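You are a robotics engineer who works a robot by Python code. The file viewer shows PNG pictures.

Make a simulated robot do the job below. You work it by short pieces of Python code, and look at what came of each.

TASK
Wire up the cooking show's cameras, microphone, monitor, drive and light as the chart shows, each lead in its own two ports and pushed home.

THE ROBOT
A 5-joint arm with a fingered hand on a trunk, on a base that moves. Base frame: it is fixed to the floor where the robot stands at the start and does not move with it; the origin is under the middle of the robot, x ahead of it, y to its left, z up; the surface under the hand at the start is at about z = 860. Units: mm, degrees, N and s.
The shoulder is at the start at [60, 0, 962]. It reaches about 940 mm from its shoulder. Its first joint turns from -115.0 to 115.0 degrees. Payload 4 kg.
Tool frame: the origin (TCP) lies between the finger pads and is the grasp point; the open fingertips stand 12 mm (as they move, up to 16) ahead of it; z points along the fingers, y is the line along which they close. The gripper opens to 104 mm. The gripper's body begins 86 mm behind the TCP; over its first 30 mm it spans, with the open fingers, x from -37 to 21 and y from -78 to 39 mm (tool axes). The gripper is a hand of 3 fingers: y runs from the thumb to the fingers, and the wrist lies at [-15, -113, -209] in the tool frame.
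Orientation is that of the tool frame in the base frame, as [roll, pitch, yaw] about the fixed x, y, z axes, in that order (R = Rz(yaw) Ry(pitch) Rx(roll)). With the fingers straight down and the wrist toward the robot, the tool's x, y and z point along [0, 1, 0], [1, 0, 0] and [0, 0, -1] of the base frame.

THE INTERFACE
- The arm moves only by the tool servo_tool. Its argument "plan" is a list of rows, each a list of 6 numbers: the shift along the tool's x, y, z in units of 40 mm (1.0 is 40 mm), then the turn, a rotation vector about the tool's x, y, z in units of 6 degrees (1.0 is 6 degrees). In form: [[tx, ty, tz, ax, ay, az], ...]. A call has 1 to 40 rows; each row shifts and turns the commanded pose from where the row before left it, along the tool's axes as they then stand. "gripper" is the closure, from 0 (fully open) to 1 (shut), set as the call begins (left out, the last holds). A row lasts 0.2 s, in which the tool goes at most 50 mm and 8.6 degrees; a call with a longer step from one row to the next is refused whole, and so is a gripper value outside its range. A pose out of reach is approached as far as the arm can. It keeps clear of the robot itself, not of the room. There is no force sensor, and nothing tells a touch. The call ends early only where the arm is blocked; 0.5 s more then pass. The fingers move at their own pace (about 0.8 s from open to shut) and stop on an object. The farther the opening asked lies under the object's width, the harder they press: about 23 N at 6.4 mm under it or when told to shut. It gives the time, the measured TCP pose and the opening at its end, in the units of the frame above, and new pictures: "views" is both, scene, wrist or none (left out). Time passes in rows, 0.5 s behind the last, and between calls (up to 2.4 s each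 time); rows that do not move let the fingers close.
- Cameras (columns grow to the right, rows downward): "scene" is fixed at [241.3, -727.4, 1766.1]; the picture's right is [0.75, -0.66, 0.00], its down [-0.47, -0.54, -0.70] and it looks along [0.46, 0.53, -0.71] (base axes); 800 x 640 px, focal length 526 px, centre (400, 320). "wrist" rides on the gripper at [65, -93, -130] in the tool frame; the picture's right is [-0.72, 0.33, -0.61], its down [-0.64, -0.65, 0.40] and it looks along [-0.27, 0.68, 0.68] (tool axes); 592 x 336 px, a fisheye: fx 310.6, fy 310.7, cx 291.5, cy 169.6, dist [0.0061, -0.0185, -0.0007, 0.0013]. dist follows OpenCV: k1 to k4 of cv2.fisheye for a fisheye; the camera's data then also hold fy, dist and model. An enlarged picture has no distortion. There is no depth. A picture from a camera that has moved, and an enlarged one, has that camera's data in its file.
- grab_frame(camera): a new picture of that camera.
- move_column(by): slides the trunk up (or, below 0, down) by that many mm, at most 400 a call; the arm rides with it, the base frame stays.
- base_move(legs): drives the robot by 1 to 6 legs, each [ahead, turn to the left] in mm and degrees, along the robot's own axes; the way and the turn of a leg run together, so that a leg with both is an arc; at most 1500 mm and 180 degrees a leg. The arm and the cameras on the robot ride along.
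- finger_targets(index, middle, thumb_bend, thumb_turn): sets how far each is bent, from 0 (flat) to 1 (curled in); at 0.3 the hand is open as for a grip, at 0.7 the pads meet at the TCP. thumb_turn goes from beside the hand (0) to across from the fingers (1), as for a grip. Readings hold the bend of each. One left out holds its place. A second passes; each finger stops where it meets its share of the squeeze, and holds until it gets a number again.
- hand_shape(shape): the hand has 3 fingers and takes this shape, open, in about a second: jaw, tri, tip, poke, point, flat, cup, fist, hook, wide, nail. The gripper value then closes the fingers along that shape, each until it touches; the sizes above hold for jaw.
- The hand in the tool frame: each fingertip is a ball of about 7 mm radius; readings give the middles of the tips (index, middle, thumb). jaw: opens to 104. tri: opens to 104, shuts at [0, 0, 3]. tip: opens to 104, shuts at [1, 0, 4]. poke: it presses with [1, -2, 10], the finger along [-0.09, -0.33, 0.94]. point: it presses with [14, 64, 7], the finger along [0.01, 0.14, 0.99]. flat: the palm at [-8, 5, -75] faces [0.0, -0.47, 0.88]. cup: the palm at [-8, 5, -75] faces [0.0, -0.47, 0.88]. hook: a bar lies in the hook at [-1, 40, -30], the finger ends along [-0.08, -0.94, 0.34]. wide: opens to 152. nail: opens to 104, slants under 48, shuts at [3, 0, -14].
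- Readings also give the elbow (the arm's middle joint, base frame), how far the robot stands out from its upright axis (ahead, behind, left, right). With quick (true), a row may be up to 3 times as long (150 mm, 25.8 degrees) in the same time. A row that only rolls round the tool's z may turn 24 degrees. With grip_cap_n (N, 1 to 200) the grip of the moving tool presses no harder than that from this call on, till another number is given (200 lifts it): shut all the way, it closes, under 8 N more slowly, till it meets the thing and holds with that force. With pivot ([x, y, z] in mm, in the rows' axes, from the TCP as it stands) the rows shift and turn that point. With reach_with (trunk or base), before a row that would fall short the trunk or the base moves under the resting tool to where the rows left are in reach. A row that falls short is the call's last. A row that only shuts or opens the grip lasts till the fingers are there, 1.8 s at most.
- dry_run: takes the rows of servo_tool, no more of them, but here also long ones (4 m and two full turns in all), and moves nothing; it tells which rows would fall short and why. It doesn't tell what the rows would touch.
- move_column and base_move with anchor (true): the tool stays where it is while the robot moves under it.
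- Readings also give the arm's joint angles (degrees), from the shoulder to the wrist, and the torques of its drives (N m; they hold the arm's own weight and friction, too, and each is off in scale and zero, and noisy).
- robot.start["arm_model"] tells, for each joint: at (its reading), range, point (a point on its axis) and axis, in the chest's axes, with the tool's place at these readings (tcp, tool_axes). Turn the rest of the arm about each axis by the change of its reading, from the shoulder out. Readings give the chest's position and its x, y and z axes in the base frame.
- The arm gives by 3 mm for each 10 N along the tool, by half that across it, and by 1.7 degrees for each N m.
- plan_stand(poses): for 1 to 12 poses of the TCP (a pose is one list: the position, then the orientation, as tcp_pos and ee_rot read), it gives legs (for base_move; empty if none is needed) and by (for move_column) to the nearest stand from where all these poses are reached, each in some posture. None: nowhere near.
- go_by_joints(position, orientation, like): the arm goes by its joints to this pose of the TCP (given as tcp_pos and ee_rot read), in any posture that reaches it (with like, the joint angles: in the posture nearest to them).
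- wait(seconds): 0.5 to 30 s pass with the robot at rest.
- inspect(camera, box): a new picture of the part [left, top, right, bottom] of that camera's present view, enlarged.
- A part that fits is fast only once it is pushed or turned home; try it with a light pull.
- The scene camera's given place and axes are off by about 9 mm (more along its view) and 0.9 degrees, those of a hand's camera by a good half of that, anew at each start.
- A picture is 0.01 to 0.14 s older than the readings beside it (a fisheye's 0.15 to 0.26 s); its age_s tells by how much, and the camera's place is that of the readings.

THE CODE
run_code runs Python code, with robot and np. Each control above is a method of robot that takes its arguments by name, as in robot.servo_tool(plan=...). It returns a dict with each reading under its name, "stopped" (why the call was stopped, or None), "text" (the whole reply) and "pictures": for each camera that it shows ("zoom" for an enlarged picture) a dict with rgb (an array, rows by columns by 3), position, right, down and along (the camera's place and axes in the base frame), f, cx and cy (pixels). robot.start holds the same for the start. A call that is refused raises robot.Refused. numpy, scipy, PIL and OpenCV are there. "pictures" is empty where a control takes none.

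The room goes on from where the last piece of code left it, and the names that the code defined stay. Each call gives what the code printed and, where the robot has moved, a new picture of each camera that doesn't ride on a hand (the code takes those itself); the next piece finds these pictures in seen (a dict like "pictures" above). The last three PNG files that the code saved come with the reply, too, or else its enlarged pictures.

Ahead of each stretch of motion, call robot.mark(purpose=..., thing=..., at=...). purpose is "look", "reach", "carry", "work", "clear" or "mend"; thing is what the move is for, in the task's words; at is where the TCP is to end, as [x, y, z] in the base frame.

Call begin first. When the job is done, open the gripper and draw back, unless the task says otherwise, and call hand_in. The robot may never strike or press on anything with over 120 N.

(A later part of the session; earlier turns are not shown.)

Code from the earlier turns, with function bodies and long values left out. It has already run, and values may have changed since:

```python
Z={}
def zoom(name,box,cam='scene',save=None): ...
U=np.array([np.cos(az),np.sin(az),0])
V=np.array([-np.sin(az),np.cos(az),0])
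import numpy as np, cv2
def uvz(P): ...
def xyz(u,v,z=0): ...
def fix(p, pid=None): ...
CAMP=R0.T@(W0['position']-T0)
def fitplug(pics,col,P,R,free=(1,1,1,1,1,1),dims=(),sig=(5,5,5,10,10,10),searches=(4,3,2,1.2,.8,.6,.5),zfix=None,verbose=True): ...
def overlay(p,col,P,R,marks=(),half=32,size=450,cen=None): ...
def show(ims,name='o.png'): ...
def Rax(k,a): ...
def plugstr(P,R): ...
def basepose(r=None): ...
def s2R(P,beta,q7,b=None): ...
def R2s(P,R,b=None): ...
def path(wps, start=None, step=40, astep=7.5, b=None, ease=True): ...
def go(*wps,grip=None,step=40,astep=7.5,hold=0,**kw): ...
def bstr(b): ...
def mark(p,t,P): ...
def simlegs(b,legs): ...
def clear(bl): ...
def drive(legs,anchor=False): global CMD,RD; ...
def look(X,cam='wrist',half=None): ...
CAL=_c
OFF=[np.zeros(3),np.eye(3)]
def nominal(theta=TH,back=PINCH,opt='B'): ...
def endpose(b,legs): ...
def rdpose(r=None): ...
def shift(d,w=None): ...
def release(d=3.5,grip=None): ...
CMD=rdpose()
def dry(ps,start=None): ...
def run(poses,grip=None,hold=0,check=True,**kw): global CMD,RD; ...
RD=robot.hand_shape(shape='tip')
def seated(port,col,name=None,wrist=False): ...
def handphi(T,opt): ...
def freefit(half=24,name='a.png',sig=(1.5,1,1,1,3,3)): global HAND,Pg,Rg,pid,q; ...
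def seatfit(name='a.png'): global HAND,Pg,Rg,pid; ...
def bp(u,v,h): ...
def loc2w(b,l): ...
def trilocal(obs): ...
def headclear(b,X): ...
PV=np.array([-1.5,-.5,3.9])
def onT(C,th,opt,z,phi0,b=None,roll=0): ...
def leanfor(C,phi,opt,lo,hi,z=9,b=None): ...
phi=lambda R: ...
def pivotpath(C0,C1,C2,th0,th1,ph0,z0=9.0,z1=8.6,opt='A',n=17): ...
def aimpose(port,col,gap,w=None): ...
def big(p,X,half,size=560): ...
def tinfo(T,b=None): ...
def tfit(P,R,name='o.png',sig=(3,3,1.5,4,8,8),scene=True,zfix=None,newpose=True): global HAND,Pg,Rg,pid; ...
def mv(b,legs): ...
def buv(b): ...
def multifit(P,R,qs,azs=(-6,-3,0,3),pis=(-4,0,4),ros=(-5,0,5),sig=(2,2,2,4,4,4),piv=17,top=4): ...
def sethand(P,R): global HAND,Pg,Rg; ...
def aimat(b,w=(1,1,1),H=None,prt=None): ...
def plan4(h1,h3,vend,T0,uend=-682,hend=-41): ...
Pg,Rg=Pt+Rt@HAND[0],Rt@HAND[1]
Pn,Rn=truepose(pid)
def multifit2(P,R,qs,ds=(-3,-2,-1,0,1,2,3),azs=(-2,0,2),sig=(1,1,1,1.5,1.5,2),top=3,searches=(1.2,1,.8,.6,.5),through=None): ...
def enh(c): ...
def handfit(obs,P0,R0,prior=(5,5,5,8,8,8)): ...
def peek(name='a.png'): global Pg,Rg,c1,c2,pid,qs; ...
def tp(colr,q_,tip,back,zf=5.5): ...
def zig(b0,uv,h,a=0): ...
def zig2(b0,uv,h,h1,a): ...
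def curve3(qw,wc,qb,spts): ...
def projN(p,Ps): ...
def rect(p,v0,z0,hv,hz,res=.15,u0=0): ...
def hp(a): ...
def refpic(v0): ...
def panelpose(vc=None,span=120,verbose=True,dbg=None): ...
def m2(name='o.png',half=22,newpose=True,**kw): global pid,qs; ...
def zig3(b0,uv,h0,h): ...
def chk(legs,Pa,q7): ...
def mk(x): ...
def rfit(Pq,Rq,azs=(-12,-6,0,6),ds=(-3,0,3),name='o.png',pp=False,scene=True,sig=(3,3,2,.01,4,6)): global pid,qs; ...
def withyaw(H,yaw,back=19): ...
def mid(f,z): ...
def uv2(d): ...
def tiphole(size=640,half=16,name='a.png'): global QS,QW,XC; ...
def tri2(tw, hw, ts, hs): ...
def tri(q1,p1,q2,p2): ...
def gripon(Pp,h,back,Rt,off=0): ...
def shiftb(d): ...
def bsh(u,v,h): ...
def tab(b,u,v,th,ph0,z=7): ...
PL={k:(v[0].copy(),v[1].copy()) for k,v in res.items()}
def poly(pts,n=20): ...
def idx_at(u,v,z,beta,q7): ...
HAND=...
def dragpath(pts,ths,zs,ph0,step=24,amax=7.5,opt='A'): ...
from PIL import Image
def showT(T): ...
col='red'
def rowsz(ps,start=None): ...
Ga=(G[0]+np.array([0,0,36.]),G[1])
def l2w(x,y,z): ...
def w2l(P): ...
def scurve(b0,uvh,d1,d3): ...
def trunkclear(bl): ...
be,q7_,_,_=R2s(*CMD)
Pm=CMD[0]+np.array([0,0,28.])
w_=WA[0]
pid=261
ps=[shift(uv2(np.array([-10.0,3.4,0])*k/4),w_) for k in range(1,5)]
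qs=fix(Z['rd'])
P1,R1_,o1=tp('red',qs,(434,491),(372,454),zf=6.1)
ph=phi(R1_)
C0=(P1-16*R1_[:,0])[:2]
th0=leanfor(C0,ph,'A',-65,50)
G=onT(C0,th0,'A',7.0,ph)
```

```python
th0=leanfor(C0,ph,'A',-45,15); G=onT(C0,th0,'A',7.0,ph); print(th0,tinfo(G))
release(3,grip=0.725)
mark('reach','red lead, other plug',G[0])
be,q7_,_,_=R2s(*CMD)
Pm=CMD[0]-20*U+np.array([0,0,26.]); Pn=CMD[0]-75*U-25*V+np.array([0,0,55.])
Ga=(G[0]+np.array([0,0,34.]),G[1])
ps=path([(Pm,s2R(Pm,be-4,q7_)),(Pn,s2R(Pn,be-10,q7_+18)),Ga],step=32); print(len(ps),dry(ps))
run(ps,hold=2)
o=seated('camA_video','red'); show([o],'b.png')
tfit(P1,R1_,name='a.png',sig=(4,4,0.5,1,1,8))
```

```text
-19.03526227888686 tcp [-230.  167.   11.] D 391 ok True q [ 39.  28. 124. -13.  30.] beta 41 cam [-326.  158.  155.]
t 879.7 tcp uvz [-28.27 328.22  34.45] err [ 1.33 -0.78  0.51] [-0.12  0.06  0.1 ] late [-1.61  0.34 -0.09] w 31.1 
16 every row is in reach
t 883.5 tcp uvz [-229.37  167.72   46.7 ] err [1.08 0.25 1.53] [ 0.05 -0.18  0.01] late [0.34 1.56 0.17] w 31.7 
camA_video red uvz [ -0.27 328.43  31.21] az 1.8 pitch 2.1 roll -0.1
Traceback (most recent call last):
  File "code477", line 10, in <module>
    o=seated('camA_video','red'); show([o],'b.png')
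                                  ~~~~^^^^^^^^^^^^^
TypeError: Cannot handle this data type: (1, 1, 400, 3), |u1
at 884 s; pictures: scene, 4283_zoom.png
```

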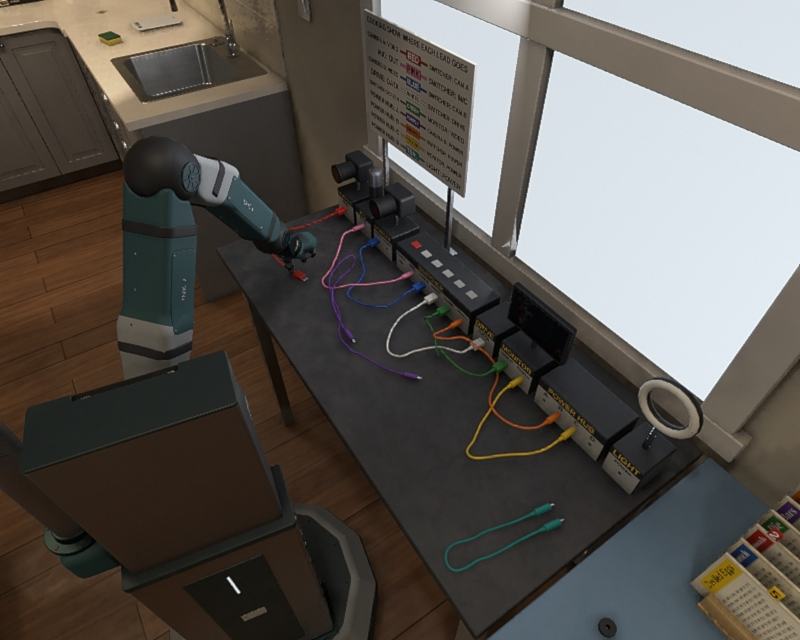

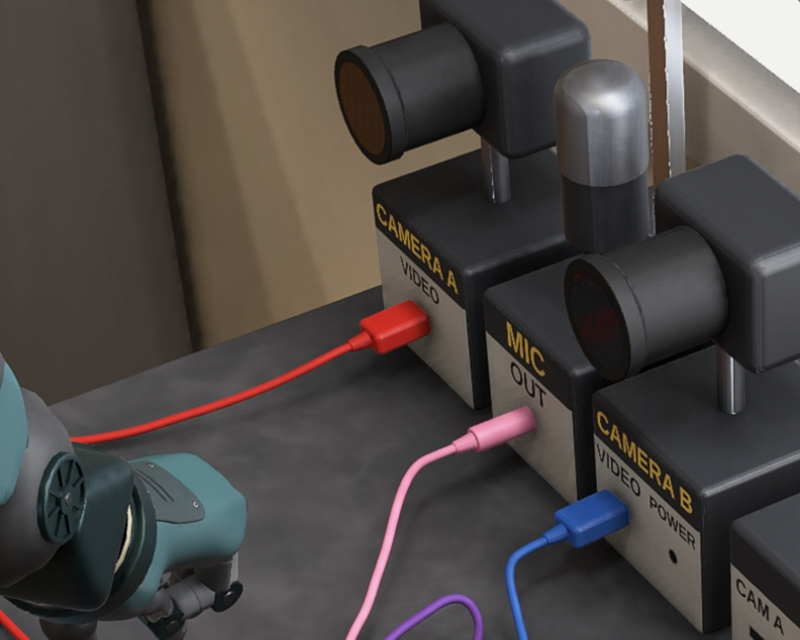

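```python
port='sw_camA'
tfit(P1,R1_,name='a.png',sig=(4,4,0.5,1,1,8))
```

```text
pose 268 0 ports, dp [0. 0. 0. 0. 0. 0.] max res 0.0
 fit red n [35, 79] inl [35, 76] med [0.14, 0.09] d [ 0.1  -0.04 -0.18 -0.03 -0.06 -0.5 ] sd [0.35 0.22 0.35 0.92 0.76 0.63]
uvz [-226.45  151.71    6.07] az -73.9 pitch 0.5 roll 0.0  in hand: lean -19.5 yaw -0.5 [-28.5  -1.9  33.1] pinch [-229.79  167.44   42.53]
 tips (back, y, above axis) [[17.5, 23.1, 37.2], [16.9, -20.4, 38.4]]
at 884 s; pictures: a.png
```

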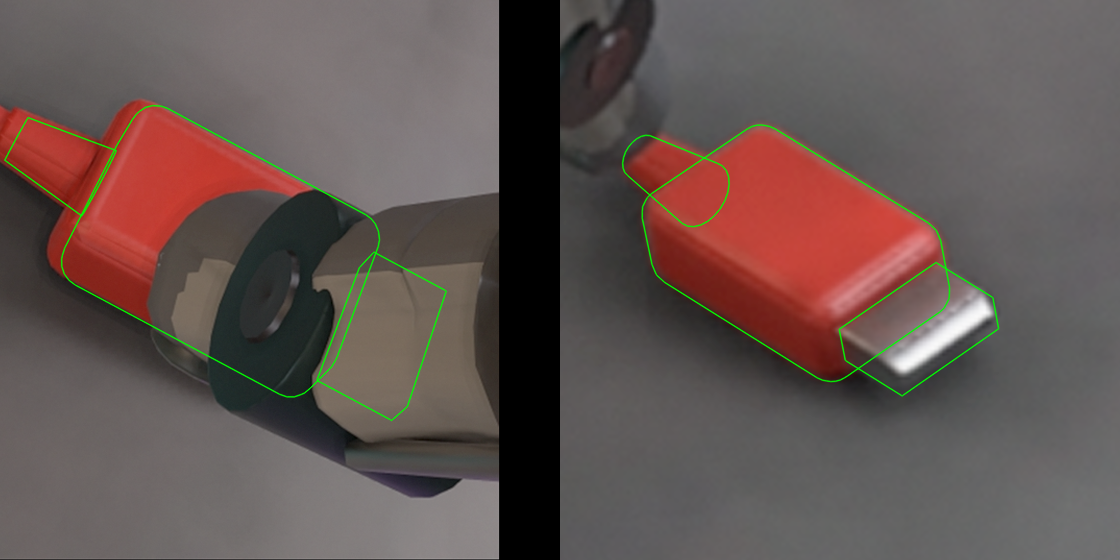

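```python
PR1,RR1=Pg.copy(),Rg.copy()
zoom('pu',[310,290,430,390]); Image.fromarray(Z['pu']['rgb']).save('/tmp/b.png')
```

```text
at 884 s; pictures: pu.png, b.png
```

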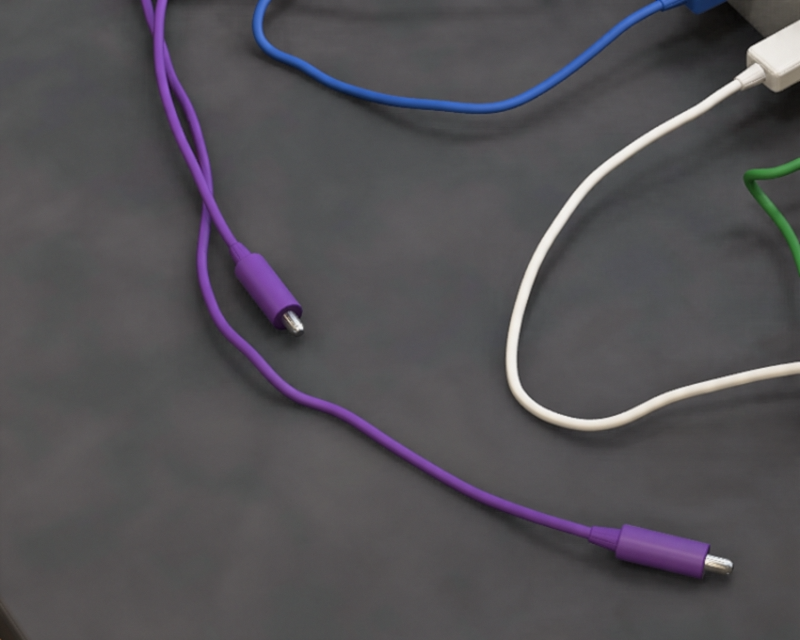

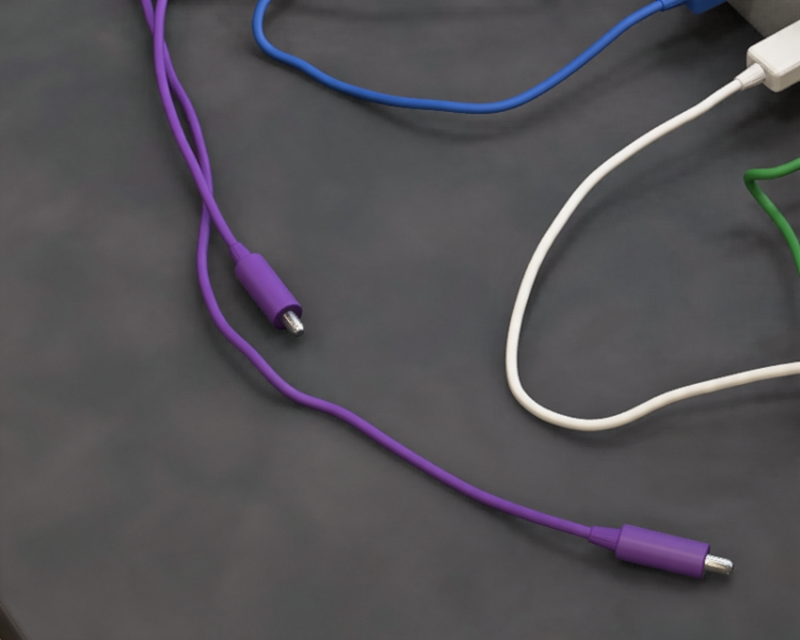

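```python
qs=fix(Z['pu'])
PA,RA,oa=tp('purple',qs,(297,328),(247,262),zf=5.6)
PB,RB,ob=tp('purple',qs,(732,568),(620,542),zf=5.6)
PL['PuA']=(PA,RA); PL['PuB']=(PB,RB)
show([oa,ob],'a.png')
Hf=withyaw(nominal(52,18,'A'),-3.5,18); Hr=withyaw(nominal(52,22,'A'),-6,22)
for (us,vs,h) in [(-635,-505,45),(-640,-500,55),(-620,-510,35),(-650,-490,60),(-600,-500,20)]:
    b=bsh(us,vs,h); print(bstr(b),'clear %.0f'%clear([b]),'head',headclear(b,CAL['L']['sw_camA']),headclear(b,CAL['L']['camB_power']))
    print('   ',aimat(b,w=(1,1.3,.85),H=Hf,prt='sw_camA'))
    print('   ',aimat(b,w=(1,1,1),H=Hr,prt='camB_power'))
    Cq=(PA-19*RA[:,0])[:2]
    for th in (-35,-42,-50):
        T=onT(Cq,th,'A',6,phi(RA),b=b); print('      ',th,round(handphi(T,'A'),1),tinfo(T,b))
```

```text
purple uvz [-227.41 -100.49    5.81] az -91.8 pitch 0.7 roll 0.0
purple uvz [-166.24 -273.46    5.58] az -50.6 pitch -0.2 roll -0.0
u -677 v -547 head 45.0 z 1076 clear 40 head 227 220
    ('uvz [ 0.02 38.98 30.96] az -2.3 pitch 2.2 roll -1.4', 630, array([  2.,  61.,  63.,  -6., -68.]), array([-162.,  -56.,   62.]))
    ('uvz [ -0.   106.98  31.15] az -2.1 pitch 0.9 roll -0.9', 675, array([ -2.,  72.,  42.,   6., -66.]), array([-161.,    6.,   65.]))
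       -35 -84.9 tcp [-226.  -82.   10.] D 418 ok True q [  3.  35. 119. -23.  49.] beta 49 cam [-318. -113.  153.]
       -42 -89.4 tcp [-226.  -83.   10.] D 405 ok True q [  3.  36. 121. -31.  56.] beta 54 cam [-320. -124.  149.]
       -50 -93.3 tcp [-226.  -84.   10.] D 394 ok True q [  3.  38. 124. -41.  63.] beta 59 cam [-324. -137.  142.]
u -674 v -549 head 55.0 z 1076 clear 32 head 232 224
    ('uvz [ 0.02 39.03 30.92] az -2.6 pitch 2.4 roll -1.6', 630, array([ 12.,  62.,  63.,  -6., -68.]), array([-163.,  -55.,   61.]))
    ('uvz [  0.   107.03  31.13] az -2.4 pitch 1.1 roll -1.0', 675, array([  9.,  72.,  42.,   6., -66.]), array([-161.,    7.,   64.]))
       -35 -85.6 tcp [-226.  -82.   10.] D 418 ok True q [ 13.  35. 119. -23.  49.] beta 49 cam [-318. -112.  153.]
       -42 -90.1 tcp [-226.  -83.   10.] D 405 ok True q [ 13.  36. 121. -31.  56.] beta 54 cam [-320. -123.  149.]
       -50 -94.0 tcp [-226.  -84.   10.] D 394 ok True q [ 14.  38. 124. -41.  63.] beta 59 cam [-324. -136.  142.]
u -669 v -544 head 35.0 z 1076 clear 39 head 214 206
    ('uvz [ 0.01 38.89 31.04] az -1.7 pitch 1.7 roll -1.0', 622, array([ -9.,  60.,  66.,  -7., -67.]), array([-161.,  -58.,   63.]))
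    ('uvz [ -0.   106.87  31.2 ] az -1.4 pitch 0.6 roll -0.6', 668, array([-13.,  70.,  46.,   4., -66.]), array([-159.,    3.,   65.]))
       -35 -83.5 tcp [-226.  -82.   10.] D 412 ok True q [ -9.  34. 120. -23.  49.] beta 49 cam [-317. -115.  153.]
       -42 -88.0 tcp [-226.  -83.   10.] D 399 ok True q [ -9.  35. 123. -32.  56.] beta 54 cam [-319. -126.  149.]
       -50 -92.0 tcp [-226.  -84.   10.] D 387 ok True q [ -9.  38. 125. -42.  63.] beta 59 cam [-322. -139.  142.]
u -680 v -542 head 60.0 z 1076 clear 37 head 242 236
    ('uvz [ 0.03 39.12 30.84] az -3.2 pitch 2.9 roll -1.9', 631, array([ 18.,  62.,  63.,  -6., -69.]), array([-164.,  -53.,   61.]))
    ('uvz [  0.01 107.14  31.09] az -3.1 pitch 1.3 roll -1.3', 675, array([ 14.,  72.,  41.,   6., -67.]), array([-163.,    9.,   64.]))
       -35 -87.0 tcp [-226.  -82.   10.] D 418 ok True q [ 20.  35. 119. -23.  49.] beta 49 cam [-319. -110.  153.]
       -42 -91.4 tcp [-226.  -83.   10.] D 405 ok True q [ 20.  36. 121. -31.  56.] beta 54 cam [-321. -120.  149.]
       -50 -95.4 tcp [-227.  -84.   10.] D 394 ok True q [ 20.  38. 124. -41.  63.] beta 59 cam [-326. -133.  142.]
u -656 v -521 head 20.0 z 1076 clear 43 head 207 198
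    ('uvz [ 0.01 38.85 31.08] az -1.4 pitch 1.4 roll -0.8', 601, array([-25.,  56.,  74., -11., -67.]), array([-160.,  -58.,   63.]))
    ('uvz [ -0.01 106.81  31.23] az -1.0 pitch 0.5 roll -0.4', 646, array([-28.,  65.,  57.,  -2., -66.]), array([-158.,    2.,   65.]))
       -35 -82.9 tcp [-226.  -82.   10.] D 391 ok True q [-24.  32. 124. -26.  49.] beta 49 cam [-317. -116.  153.]
       -42 -87.3 tcp [-226.  -83.   10.] D 378 ok True q [-24.  34. 127. -34.  56.] beta 54 cam [-318. -127.  149.]
       -50 -91.3 tcp [-226.  -84.   10.] D 367 ok True q [-24.  36. 129. -44.  63.] beta 59 cam [-322. -140.  142.]
at 884 s; pictures: a.png
```

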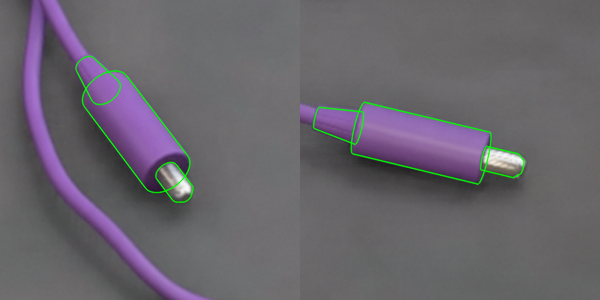

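```python
OFF[0]*=0;OFF[1]=np.eye(3)
P_,R_=PR1,RR1; ph=phi(R_)
C0=(P_-17.5*R_[:,0]-0.8*R_[:,1])[:2]
th0=leanfor(C0,ph,'A',-45,15); G=onT(C0,th0,'A',6.0,ph); print(th0)
mark('reach','red lead, other plug',G[0])
go(G,step=11,hold=1,grip=0.735)
run([CMD]*3,grip=1.0,grip_cap_n=5,hold=1)
tfit(P_,R_,name='a.png',sig=(2,2,0.5,1,1,4),scene=True)
print(RD['joint torques'])
```

```text
-19.604561226907286
t 885.0 tcp uvz [-228.9   169.34   12.55] err [2.73 0.8  2.37] [ 0.01 -0.09  0.09] late [ 0.28  1.29 -0.49] w 25.8 
t 886.5 tcp uvz [-229.28  169.37   12.31] err [2.35 0.83 2.13] [ 0.01 -0.07  0.08] late [ 0.22  1.26 -0.43] w 13.2 
 pose 269 0 ports, dp [0. 0. 0. 0. 0. 0.] max res 0.0
 fit red n [20, 57] inl [17, 25] med [0.14, 0.33] d [-0.82  0.21 -0.61 -0.06 -0.18  2.54] sd [0.12 0.18 0.26 0.95 0.8  0.7 ]
uvz [-225.84  152.75    5.5 ] az -71.3 pitch 0.7 roll -0.1  in hand: lean -20.3 yaw 2.5 [-18.2  -1.3   0.7] pinch [-229.72  169.13    8.13]
 tips (back, y, above axis) [[18.0, 13.1, 3.8], [19.7, -16.2, 4.4]]
[0.0, -10.81, 1.25, -3.2, 0.07, -0.39, -0.17]
at 887 s; pictures: scene, a.png
```

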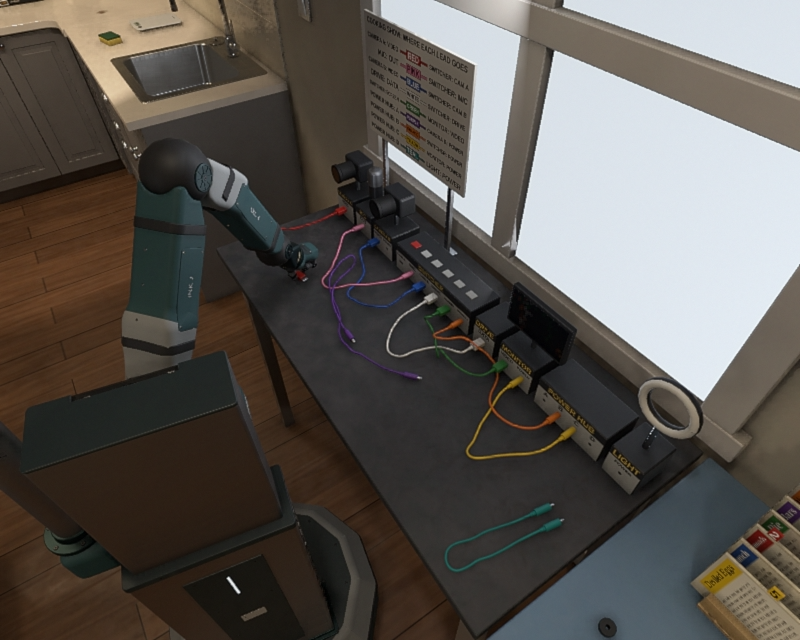

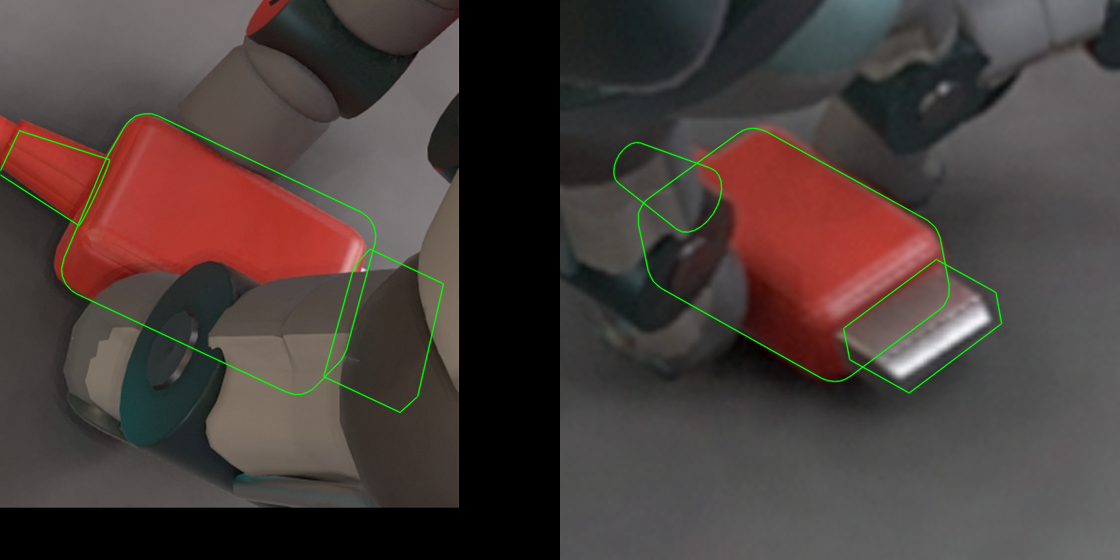

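```python
C0=(CMD[0]+CMD[1]@PV)[:2]; ph=handphi(CMD,'A')
C1=xyz(-236,172)[:2]; C2=xyz(-240,170)[:2]
ps=pivotpath(C0,C1,C2,th0,55,ph,z0=6.2,z1=8.0,n=19)
print(rowsz(ps),tinfo(ps[-1]),dry(ps))
mark('work','red lead, other plug (turn it toward its port)',ps[-1][0])
run(ps,grip_cap_n=3.5,hold=2)
T_=rdpose(); H=nominal(55,17,'A')
tfit(T_[0]+T_[1]@H[0],T_[1]@H[1],name='a.png',sig=(3,3,2,4,6,6))
print(RD['joint torques'])
```

```text
(array([6.1, 6.4, 6.6, 6.8, 6.9, 6.9, 6.9, 6.7, 6.4, 6.1, 5.8, 5.6, 5.3, 5. , 4.8, 4.6, 4.5, 4.4, 4.3]), array([1.1, 1.1, 1. , 1. , 0.9, 0.9, 0.8, 0.8, 0.8, 0.7, 0.7, 0.7, 0.7, 0.7, 0.7, 0.7, 0.8, 0.8, 0.8])) tcp [-244.  170.    9.] D 332 ok True q [ 31.  33. 136. -51. -67.] beta 63 cam [-379.   64.   31.] every row is in reach
t 890.9 tcp uvz [-243.61  170.62    8.68] err [ 0.48  0.47 -0.33] [0.08 0.26 0.  ] late [-0.97 -0.17 -2.45] w 10.3 
 pose 270 0 ports, dp [0. 0. 0. 0. 0. 0.] max res 0.0
 fit red n [53, 51] inl [53, 48] med [0.04, 0.1] d [ 3.61 -1.07  0.44 -1.6  -2.54 -7.97] sd [0.17 0.15 0.07 0.38 0.39 0.91]
uvz [-219.9   168.72    5.42] az -3.0 pitch 2.4 roll -1.4  in hand: lean 52.3 yaw -7.9 [-10.9  -3.9  21. ] pinch [-239.53  170.47    7.65]
 tips (back, y, above axis) [[22.7, 15.3, 1.1], [19.0, -13.4, 2.4]]
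[-0.06, -11.17, 1.41, -2.25, 0.05, -0.54, -0.05]
at 891 s; pictures: scene, a.png
```

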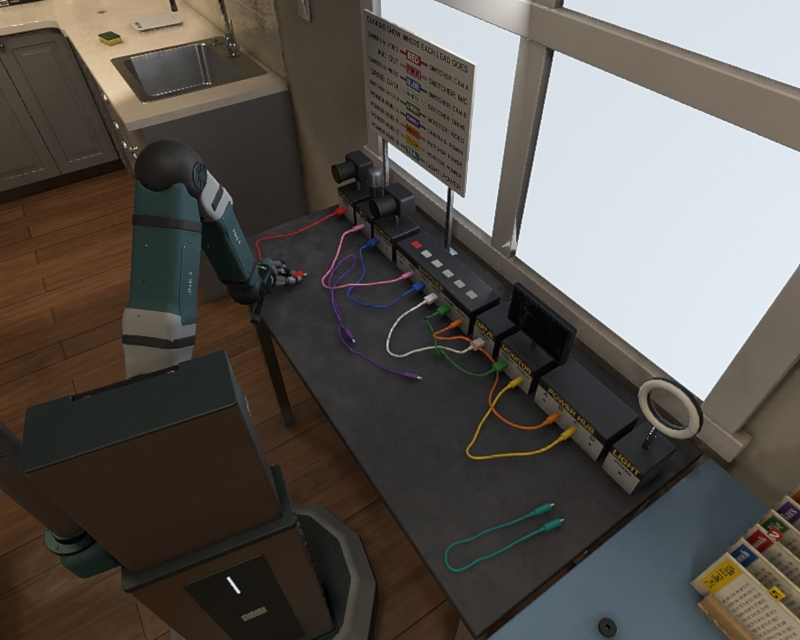

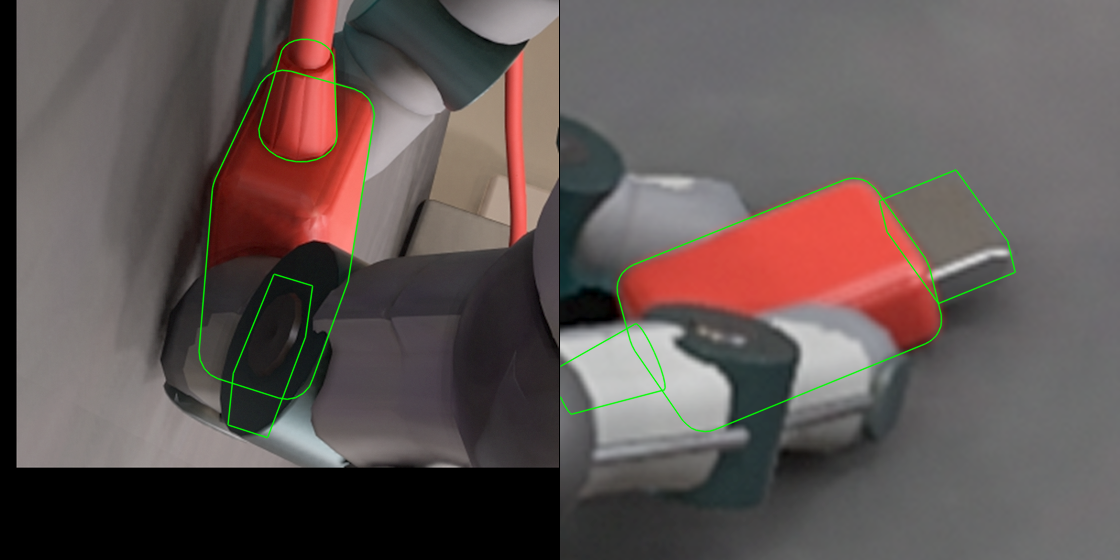

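```python
mark('carry','red lead, plug to switcher cam A',CAL['L'][port])
run([(CMD[0]+np.array([0,0,3.0]),CMD[1]),(CMD[0]+np.array([0,0,9.0]),CMD[1])],grip=1.0,grip_cap_n=200,hold=3)
T_=rdpose()
tfit(T_[0]+T_[1]@HAND[0],T_[1]@HAND[1],name='a.png',sig=(3,3,2,4,6,6))
print(RD['fingertips'],RD['bend'],RD['gripper_width'])
```

```text
t 892.0 tcp uvz [-243.58  170.51   17.34] err [ 0.5   0.37 -0.67] [-0.11  0.18 -0.12] late [-1.25  0.39 -2.2 ] w 9.6 
 pose 271 0 ports, dp [0. 0. 0. 0. 0. 0.] max res 0.0
 fit red n [52, 51] inl [50, 43] med [0.03, 0.09] d [-0.17  0.55  0.1  -0.29 -3.16  1.92] sd [0.16 0.19 0.08 0.39 0.44 0.91]
uvz [-220.05  169.64   15.  ] az -1.1 pitch 5.6 roll -2.0  in hand: lean 49.2 yaw -5.9 [-11.6  -2.8  20.4] pinch [-239.5   170.35   16.32]
 tips (back, y, above axis) [[22.1, 14.2, 1.3], [19.2, -13.0, 2.2]]
[[1.0, 11.4, 3.9], [-7.6, -2.3, -57.8], [0.3, -15.8, 3.4]] [0.66, 1.0, 0.65, 1.0] 9.6
at 892 s; pictures: scene, a.png
```

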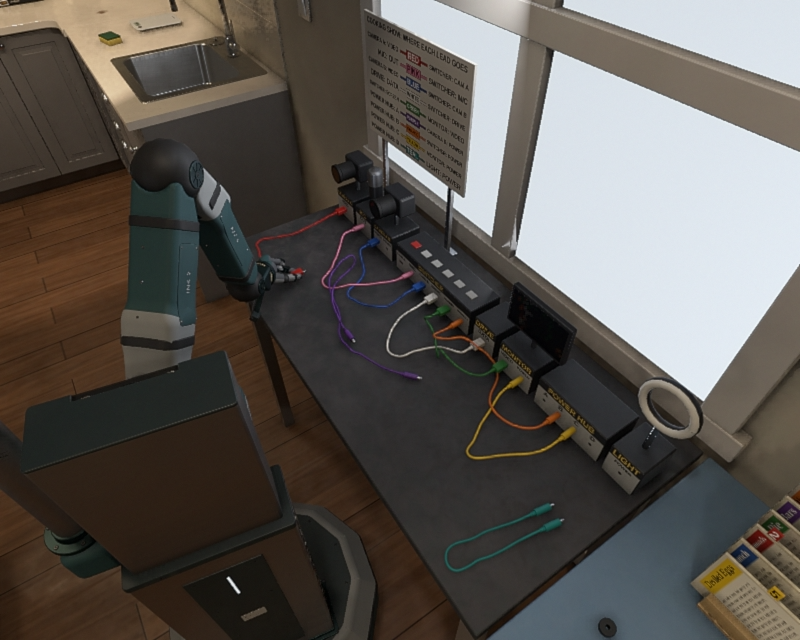

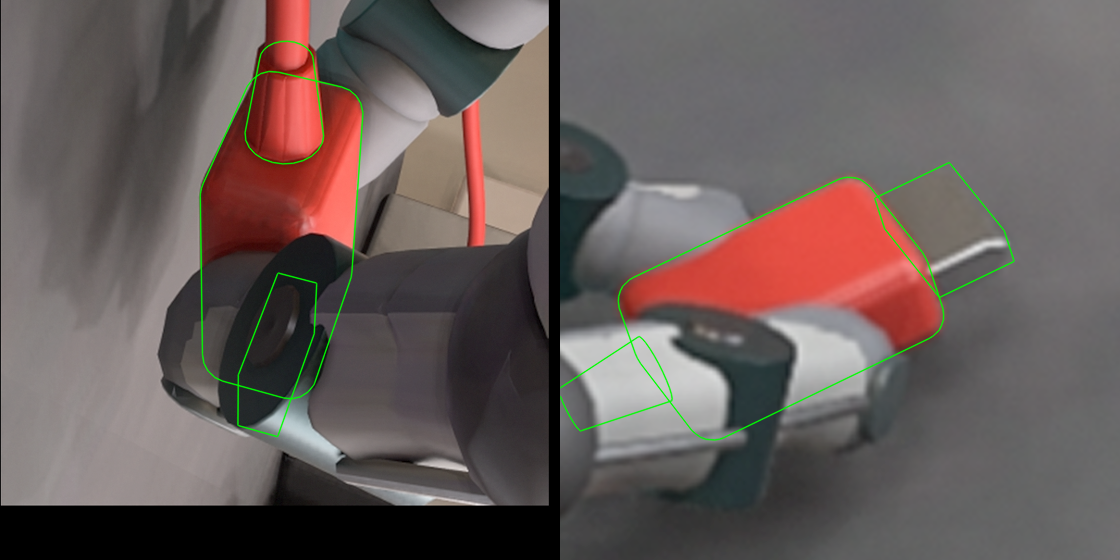

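```python
for (us,vs,h) in [(-620,-510,35),(-620,-525,25),(-615,-530,15),(-605,-525,10),(-600,-535,0),(-610,-540,5)]:
    b=bsh(us,vs,h); print(bstr(b),'clear %.0f'%clear([b]),'head',headclear(b,CAL['L']['sw_camA']),headclear(b,CAL['L']['camB_power']))
    print('   ',aimat(b,w=(1,1.3,.85),H=HAND,prt='sw_camA'))
    print('   ',aimat(b,w=(1,1,1),H=Hr,prt='camB_power'))
    Cq=(PA-19*RA[:,0])[:2]
    print('      ',[round(handphi(onT(Cq,th,'A',6,phi(RA),b=b),'A'),1) for th in (-38,-42,-46)])
```

```text
u -669 v -544 head 35.0 z 1076 clear 39 head 214 206
    ('uvz [ 0.05 39.29 30.64] az -4.3 pitch 4.2 roll -2.5', 621, array([-10.,  60.,  67.,  -8., -66.]), array([-163.,  -56.,   61.]))
    ('uvz [ -0.   106.87  31.2 ] az -1.4 pitch 0.6 roll -0.6', 668, array([-13.,  70.,  46.,   4., -66.]), array([-159.,    3.,   65.]))
       [np.float64(-85.6), np.float64(-88.0), np.float64(-90.1)]
u -674 v -550 head 25.0 z 1076 clear 49 head 208 201
    ('uvz [ 0.05 39.22 30.7 ] az -3.8 pitch 3.8 roll -2.2', 631, array([-20.,  62.,  63.,  -6., -66.]), array([-162.,  -58.,   61.]))
    ('uvz [ -0.01 106.8   31.23] az -0.9 pitch 0.4 roll -0.4', 678, array([-23.,  73.,  40.,   7., -65.]), array([-158.,    2.,   65.]))
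       [np.float64(-84.5), np.float64(-87.0), np.float64(-89.1)]
u -673 v -546 head 15.0 z 1076 clear 56 head 204 196
    ('uvz [ 0.04 39.18 30.74] az -3.5 pitch 3.6 roll -2.1', 631, array([-31.,  62.,  63.,  -6., -65.]), array([-162.,  -59.,   62.]))
    ('uvz [ -0.01 106.74  31.25] az -0.6 pitch 0.3 roll -0.2', 678, array([-34.,  73.,  39.,   7., -65.]), array([-158.,    1.,   65.]))
       [np.float64(-83.8), np.float64(-86.3), np.float64(-88.4)]
u -664 v -535 head 10.0 z 1076 clear 52 head 199 191
    ('uvz [ 0.04 39.16 30.76] az -3.4 pitch 3.4 roll -2.0', 620, array([-36.,  60.,  67.,  -8., -65.]), array([-161.,  -59.,   62.]))
    ('uvz [ -0.01 106.71  31.27] az -0.4 pitch 0.2 roll -0.2', 668, array([-39.,  70.,  46.,   4., -65.]), array([-157.,    0.,   65.]))
       [np.float64(-83.5), np.float64(-85.9), np.float64(-88.0)]
u -660 v -535 head 0.0 z 1076 clear 53 head 191 184
    ('uvz [ 0.03 39.09 30.82] az -3.0 pitch 3.0 roll -1.7', 624, array([-47.,  60.,  66.,  -7., -65.]), array([-160.,  -61.,   63.]))
    ('uvz [ -0.01 106.63  31.3 ] az 0.1 pitch -0.0 roll 0.0', 672, array([-50.,  71.,  44.,   5., -65.]), array([-156.,   -1.,   66.]))
       [np.float64(-82.5), np.float64(-84.9), np.float64(-87.0)]
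u -670 v -545 head 5.0 z 1076 clear 59 head 196 189
    ('uvz [ 0.03 39.11 30.8 ] az -3.1 pitch 3.2 roll -1.8', 634, array([-41.,  62.,  62.,  -5., -65.]), array([-161.,  -60.,   62.]))
    ('uvz [ -0.01 106.67  31.29] az -0.1 pitch 0.1 roll -0.0', 682, array([-45.,  75.,  37.,   8., -65.]), array([-157.,   -1.,   66.]))
       [np.float64(-82.8), np.float64(-85.3), np.float64(-87.4)]
at 892 s; pictures: none, as the robot has not moved
```

```python
ph=handphi(CMD,'A')
Ta_=onT(xyz(-240,173)[:2],56,'A',8.6,ph); Tb_=onT(xyz(-240,176)[:2],56.5,'A',7.0,ph)
mark('mend','red lead, level the plug in the pinch',Tb_[0])
run([Ta_,Tb_],grip=1.0,grip_cap_n=4,hold=1)
mark('carry','red lead, plug to switcher cam A',CAL['L'][port])
run([CMD,CMD,CMD,(CMD[0]+np.array([0,0,3.0]),CMD[1]),(CMD[0]+np.array([0,0,10.0]),CMD[1])],grip=1.0,grip_cap_n=200,hold=2)
T_=rdpose()
tfit(T_[0]+T_[1]@HAND[0],T_[1]@Rax((0,1,0),0)@HAND[1],name='a.png',sig=(3,3,2,4,8,6))
print(RD['fingertips'],RD['bend'],RD['gripper_width'])
```

```text
t 893.1 tcp uvz [-244.62  176.35    7.92] err [-0.51  0.28  0.02] [ 0.3  -0.14 -0.04] late [-1.74  0.54 -3.21] w 10.6 
t 894.6 tcp uvz [-243.68  176.48   16.96] err [ 0.43  0.4  -0.95] [ 0.15  0.02 -0.11] late [-1.19  1.21 -0.28] w 9.8 
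 pose 272 0 ports, dp [0. 0. 0. 0. 0. 0.] max res 0.0
 fit red n [44, 52] inl [43, 44] med [0.05, 0.13] d [-1.56 -2.42 -0.74 -4.06  5.97  0.88] sd [0.17 0.2  0.09 0.4  0.44 1.14]
uvz [-221.44  173.73   12.86] az 0.4 pitch 1.2 roll -5.6  in hand: lean 55.3 yaw -5.5 [-8.7 -5.  20.5] pinch [-239.58  176.4    16.05]
 tips (back, y, above axis) [[20.9, 14.6, 0.6], [18.8, -11.0, 1.8]]
[[2.0, 9.6, 4.0], [-9.6, -2.0, -59.6], [1.2, -16.0, 3.0]] [0.67, 1.0, 0.64, 1.0] 9.8
at 895 s; pictures: scene, a.png
```

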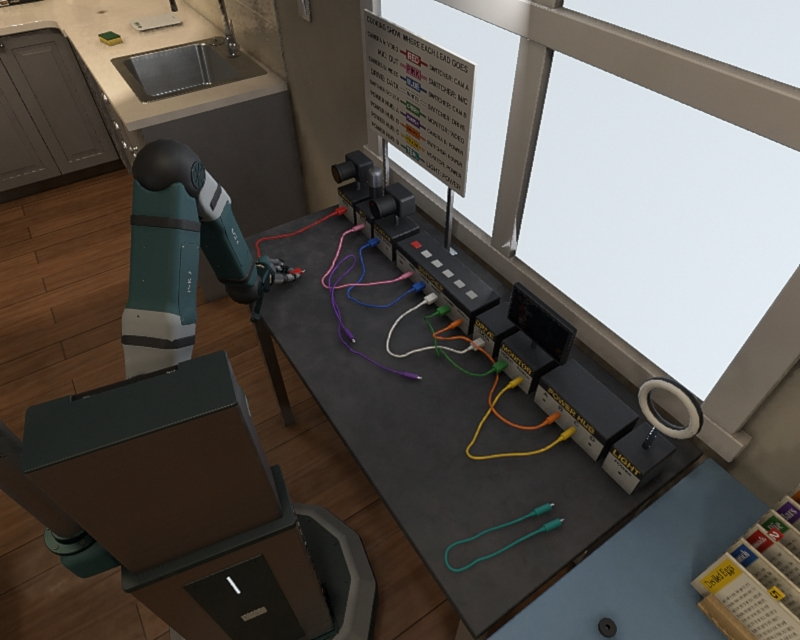

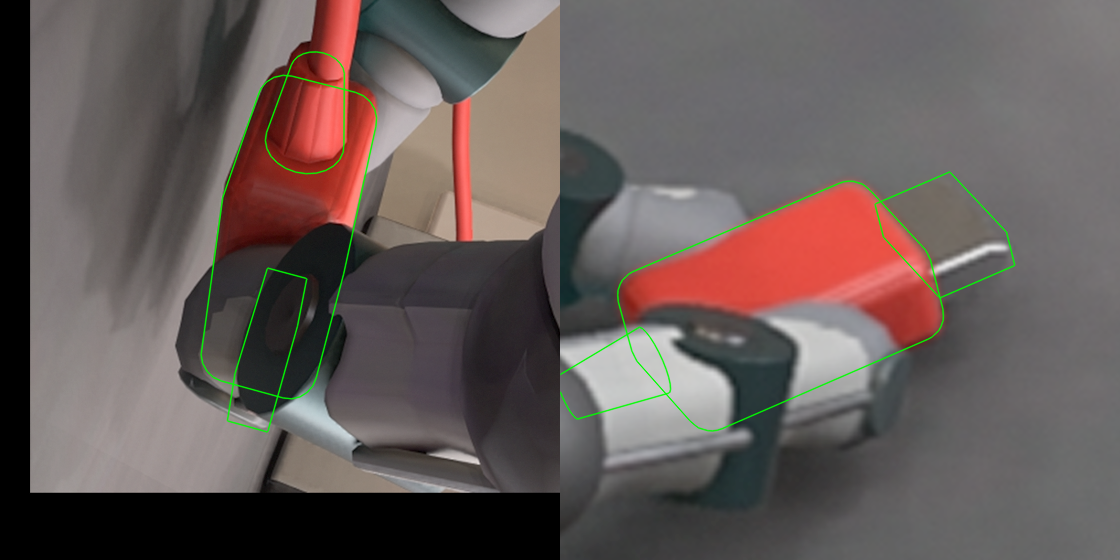

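```python
qs2=[fix(look(Pg-18*Rg[:,0],'wrist',half=46),pid),fix(look(Pg-12*Rg[:,0],'scene',half=12))]
for ro in (0,4):
  for dv in (0,1.2):
    Pq,Rq=fitplug(qs2,col,Pg+dv*V,Rg@Rax((1,0,0),ro),sig=(2,2,2,4,4,4),searches=(2,1.5,1,.8,.6,.5))[:2]
    print(plugstr(Pq,Rq))
Pq,Rq=fitplug(qs2[:1],col,Pg+1.2*V,Rg@Rax((1,0,0),4),sig=(2,2,2,4,4,4),searches=(2,1.5,1,.8,.6,.5))[:2]
print(plugstr(Pq,Rq))
show([overlay(q_,col,Pq,Rq,half=26,size=560) for q_ in qs2],'a.png')
b=bsh(-620,-512,35)
print(aimat(b,w=(1,1.3,.85),H=HAND,prt='sw_camA'))
legs=scurve(basepose(),tuple(buv(b)[:2])+(35,),-30,-70); print(legs,trunkclear(simlegs(basepose(),legs)))
Pa=xyz(-265,25,70)
chk(legs,Pa,-60)
```

```text
fit red n [44, 51] inl [42, 45] med [0.05, 0.06] d [-0.07 -0.13 -0.02 -0.2   0.04  0.19] sd [0.1  0.12 0.07 0.35 0.39 0.68]
uvz [-221.51  173.64   12.84] az 0.6 pitch 1.1 roll -5.9
 fit red n [44, 51] inl [42, 45] med [0.05, 0.06] d [-0.07 -1.32 -0.14 -0.2   0.05  0.2 ] sd [0.09 0.12 0.07 0.35 0.39 0.68]
uvz [-221.5   173.65   12.84] az 0.6 pitch 1.1 roll -5.8
 fit red n [44, 51] inl [43, 45] med [0.05, 0.06] d [-0.07 -0.13 -0.01 -4.16  0.06  0.2 ] sd [0.1  0.12 0.07 0.36 0.41 0.67]
uvz [-221.51  173.65   12.84] az 0.6 pitch 1.1 roll -5.8
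 fit red n [44, 51] inl [43, 45] med [0.05, 0.06] d [-0.07 -1.32 -0.05 -4.16  0.07  0.21] sd [0.09 0.12 0.07 0.36 0.41 0.67]
uvz [-221.5   173.66   12.83] az 0.6 pitch 1.1 roll -5.8
 fit red n [51] inl [51] med [0.03] d [ 1.78  1.59 -0.54 -2.58  0.24 -1.24] sd [1.01 1.05 0.17 0.53 0.45 2.89]
uvz [-219.66  176.19   12.27] az -0.9 pitch 1.0 roll -4.2
('uvz [ 0.04 39.21 30.87] az -3.7 pitch 2.7 roll -1.6', 611, array([-10.,  60.,  70., -18., -66.]), array([-163.,  -56.,   42.]))
[[-30.0, 9.0], [-202.8, 0.0], [-70.0, -53.0]] 114.43714078545213
[[-30.0, 9.0], [-203.0, 0.0], [-70.0, -53.0]] u -669 v -546 head 35.0 z 1075 clear 11 True D 680 J1 -24 q7 start -82.0
at 895 s; pictures: a.png
```

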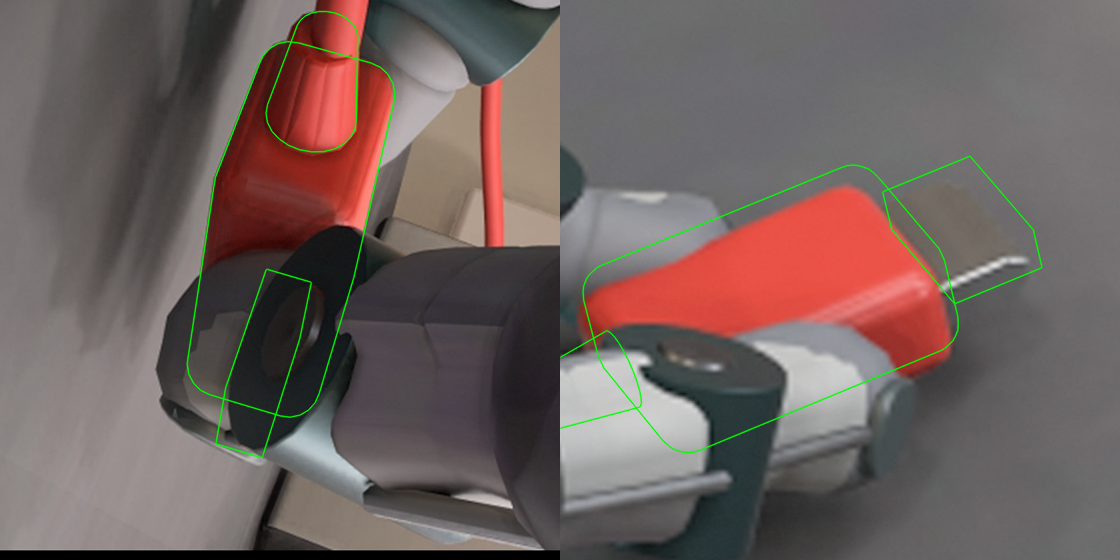

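```python
legs=scurve(basepose(),(-672,-548,27),0,0); print(legs)
bS=endpose(basepose(),legs); print(aimat(bS,w=(1,1.3,.85),H=HAND,prt='sw_camA'),aimat(bS,w=(1,1,1),H=Hr,prt='camB_power'))
Pa=xyz(-272,22,66)
chk(legs,Pa,-60)
Ta=(Pa,s2R(Pa,0,-84)); print(tinfo(Ta),plugstr(Ta[0]+Ta[1]@HAND[0],Ta[1]@HAND[1]))
be,q7_,_,_=R2s(*CMD)
Pm=CMD[0]+np.array([0,0,26.])-15*V
ps=path([(Pm,s2R(Pm,be-12,q7_-2)),Ta],step=25,astep=7.5); print(len(ps),dry(ps))
print([np.round(uvz(p[0]+p[1]@CAMP)).tolist() for p in ps])
```

```text
[[0.0, 2.1], [-296.9, 0.0], [0.0, -54.1]]
('uvz [ 0.03 39.15 30.9 ] az -3.4 pitch 2.5 roll -1.5', 616, array([-18.,  61.,  68., -17., -66.]), array([-163.,  -57.,   42.])) ('uvz [ -0.01 106.81  31.22] az -1.0 pitch 0.5 roll -0.4', 674, array([-21.,  72.,  42.,   6., -66.]), array([-159.,    2.,   65.]))
[[0.0, 2.0], [-297.0, 0.0], [0.0, -54.0]] u -672 v -548 head 27.0 z 1075 clear 25 True D 680 J1 -32 q7 start -82.0
tcp [-272.   22.   66.] D 432 ok True q [ 42.  19. 116.  45. -84.] beta -0 cam [-328.   -8.  227.] uvz [-256.15   12.51   52.66] az -13.9 pitch -36.6 roll -44.8
10 every row is in reach
[[-377.0, 65.0, 55.0], [-374.0, 59.0, 90.0], [-373.0, 48.0, 116.0], [-370.0, 36.0, 137.0], [-366.0, 26.0, 158.0], [-360.0, 17.0, 177.0], [-353.0, 9.0, 195.0], [-343.0, 1.0, 210.0], [-332.0, -6.0, 223.0], [-328.0, -8.0, 227.0]]
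at 895 s; pictures: scene
```

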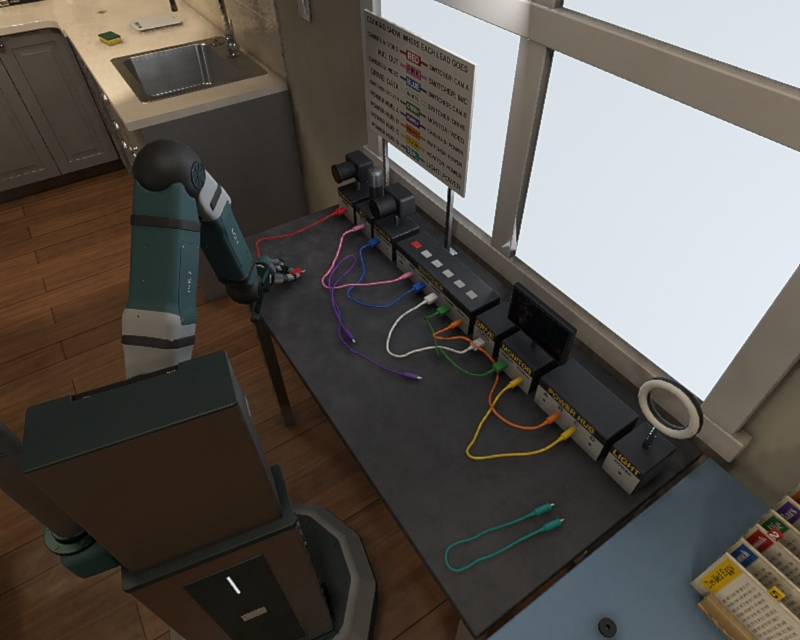

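```python
run(ps)
zoom('rd',[235,195,385,335]); Image.fromarray(Z['rd']['rgb']).save('/tmp/b.png')
r2=robot.grab_frame(camera='wrist')
Image.fromarray(r2['pictures']['wrist']['rgb']).resize((1184,672)).save('/tmp/w.png')
```

```text
t 897.1 tcp uvz [-270.19   21.01   67.56] err [ 1.81 -0.99  1.56] [ 0.05  0.04 -0.05] late [-0.88 -1.38  1.13] w 8.2
at 898 s; pictures: scene, rd.png, b.png, w.png
```

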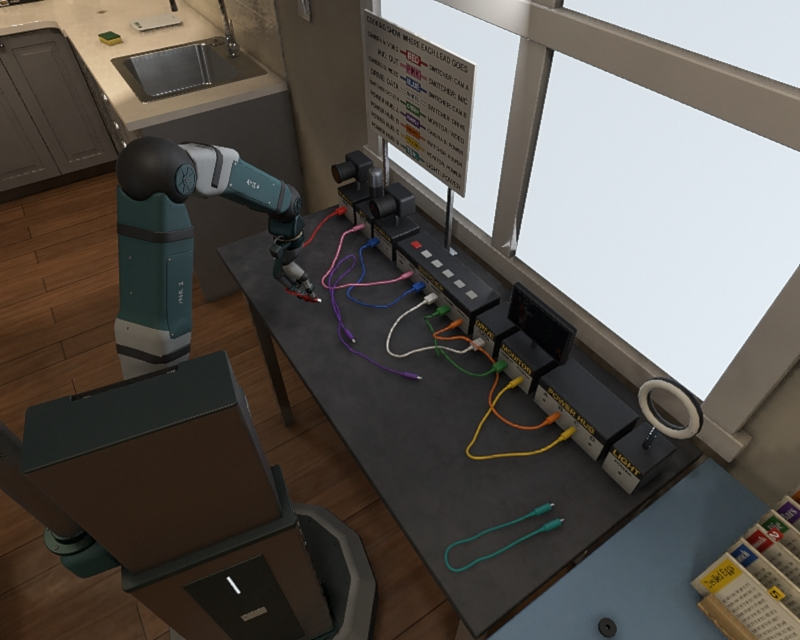

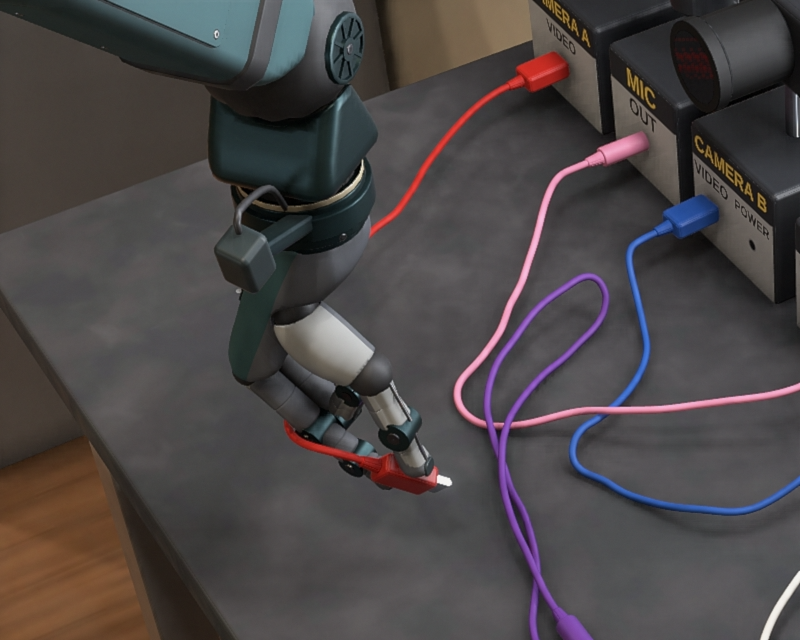

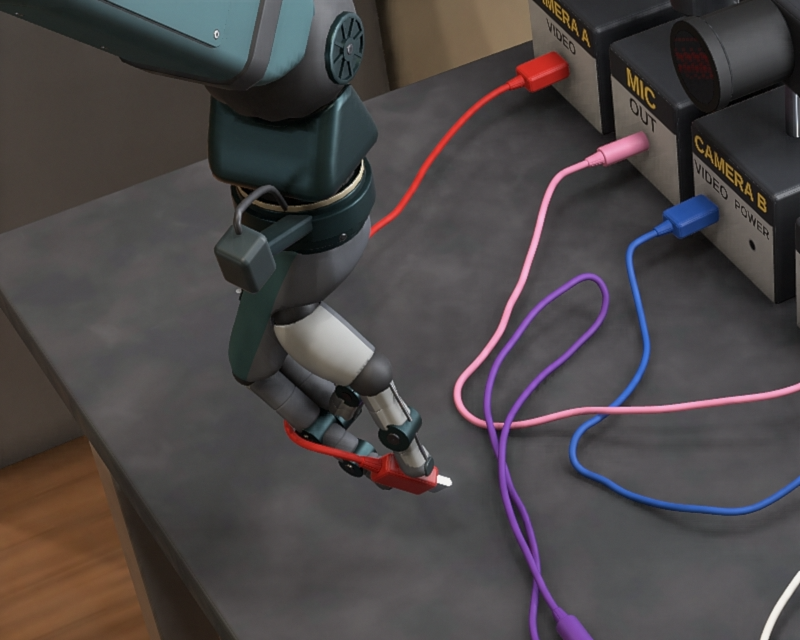

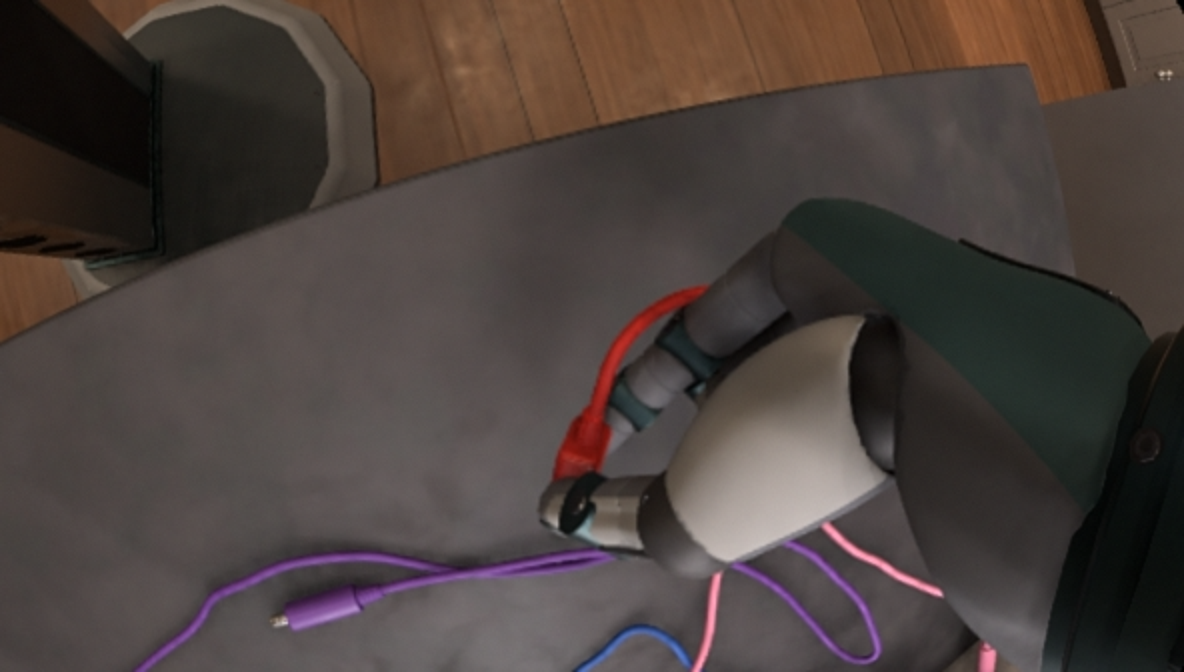

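```python
legs=[[-297,4.2],[0,-56]]
print(bstr(endpose(basepose(),legs)),clear(simlegs(basepose(),legs)))
drive(legs,anchor=True)
OFF[0]*=0;OFF[1]=np.eye(3)
print(tinfo(CMD),RD['gripper_width'],RD['fingertips'])
zoom('rd',[235,195,385,335]); Image.fromarray(Z['rd']['rgb']).save('/tmp/b.png')
r2=robot.grab_frame(camera='wrist')
Image.fromarray(r2['pictures']['wrist']['rgb']).resize((1184,672)).save('/tmp/w.png')
```

```text
u -672 v -548 head 27.2 z 1075 25.16190022395633
t 915.2 planned u -672 v -548 head 27.2 z 1075 | got u -673 v -546 head 27.2 z 1075 | clear 25 tcp [-271.33   23.18   66.5 ] 
 tool moved (array([0.83, 1.07, 0.5 ]), array([ 0.04, -0.01,  0.28]))
tcp [-271.   23.   67.] D 679 ok True q [-32.  63.  39.  78. -62.] beta 0 cam [-328.   -7.  227.] 8.2 [[1.2, 10.8, 5.6], [-9.6, -2.0, -59.6], [1.3, -14.8, 2.5]]
at 915 s; pictures: scene, rd.png, b.png, w.png
```

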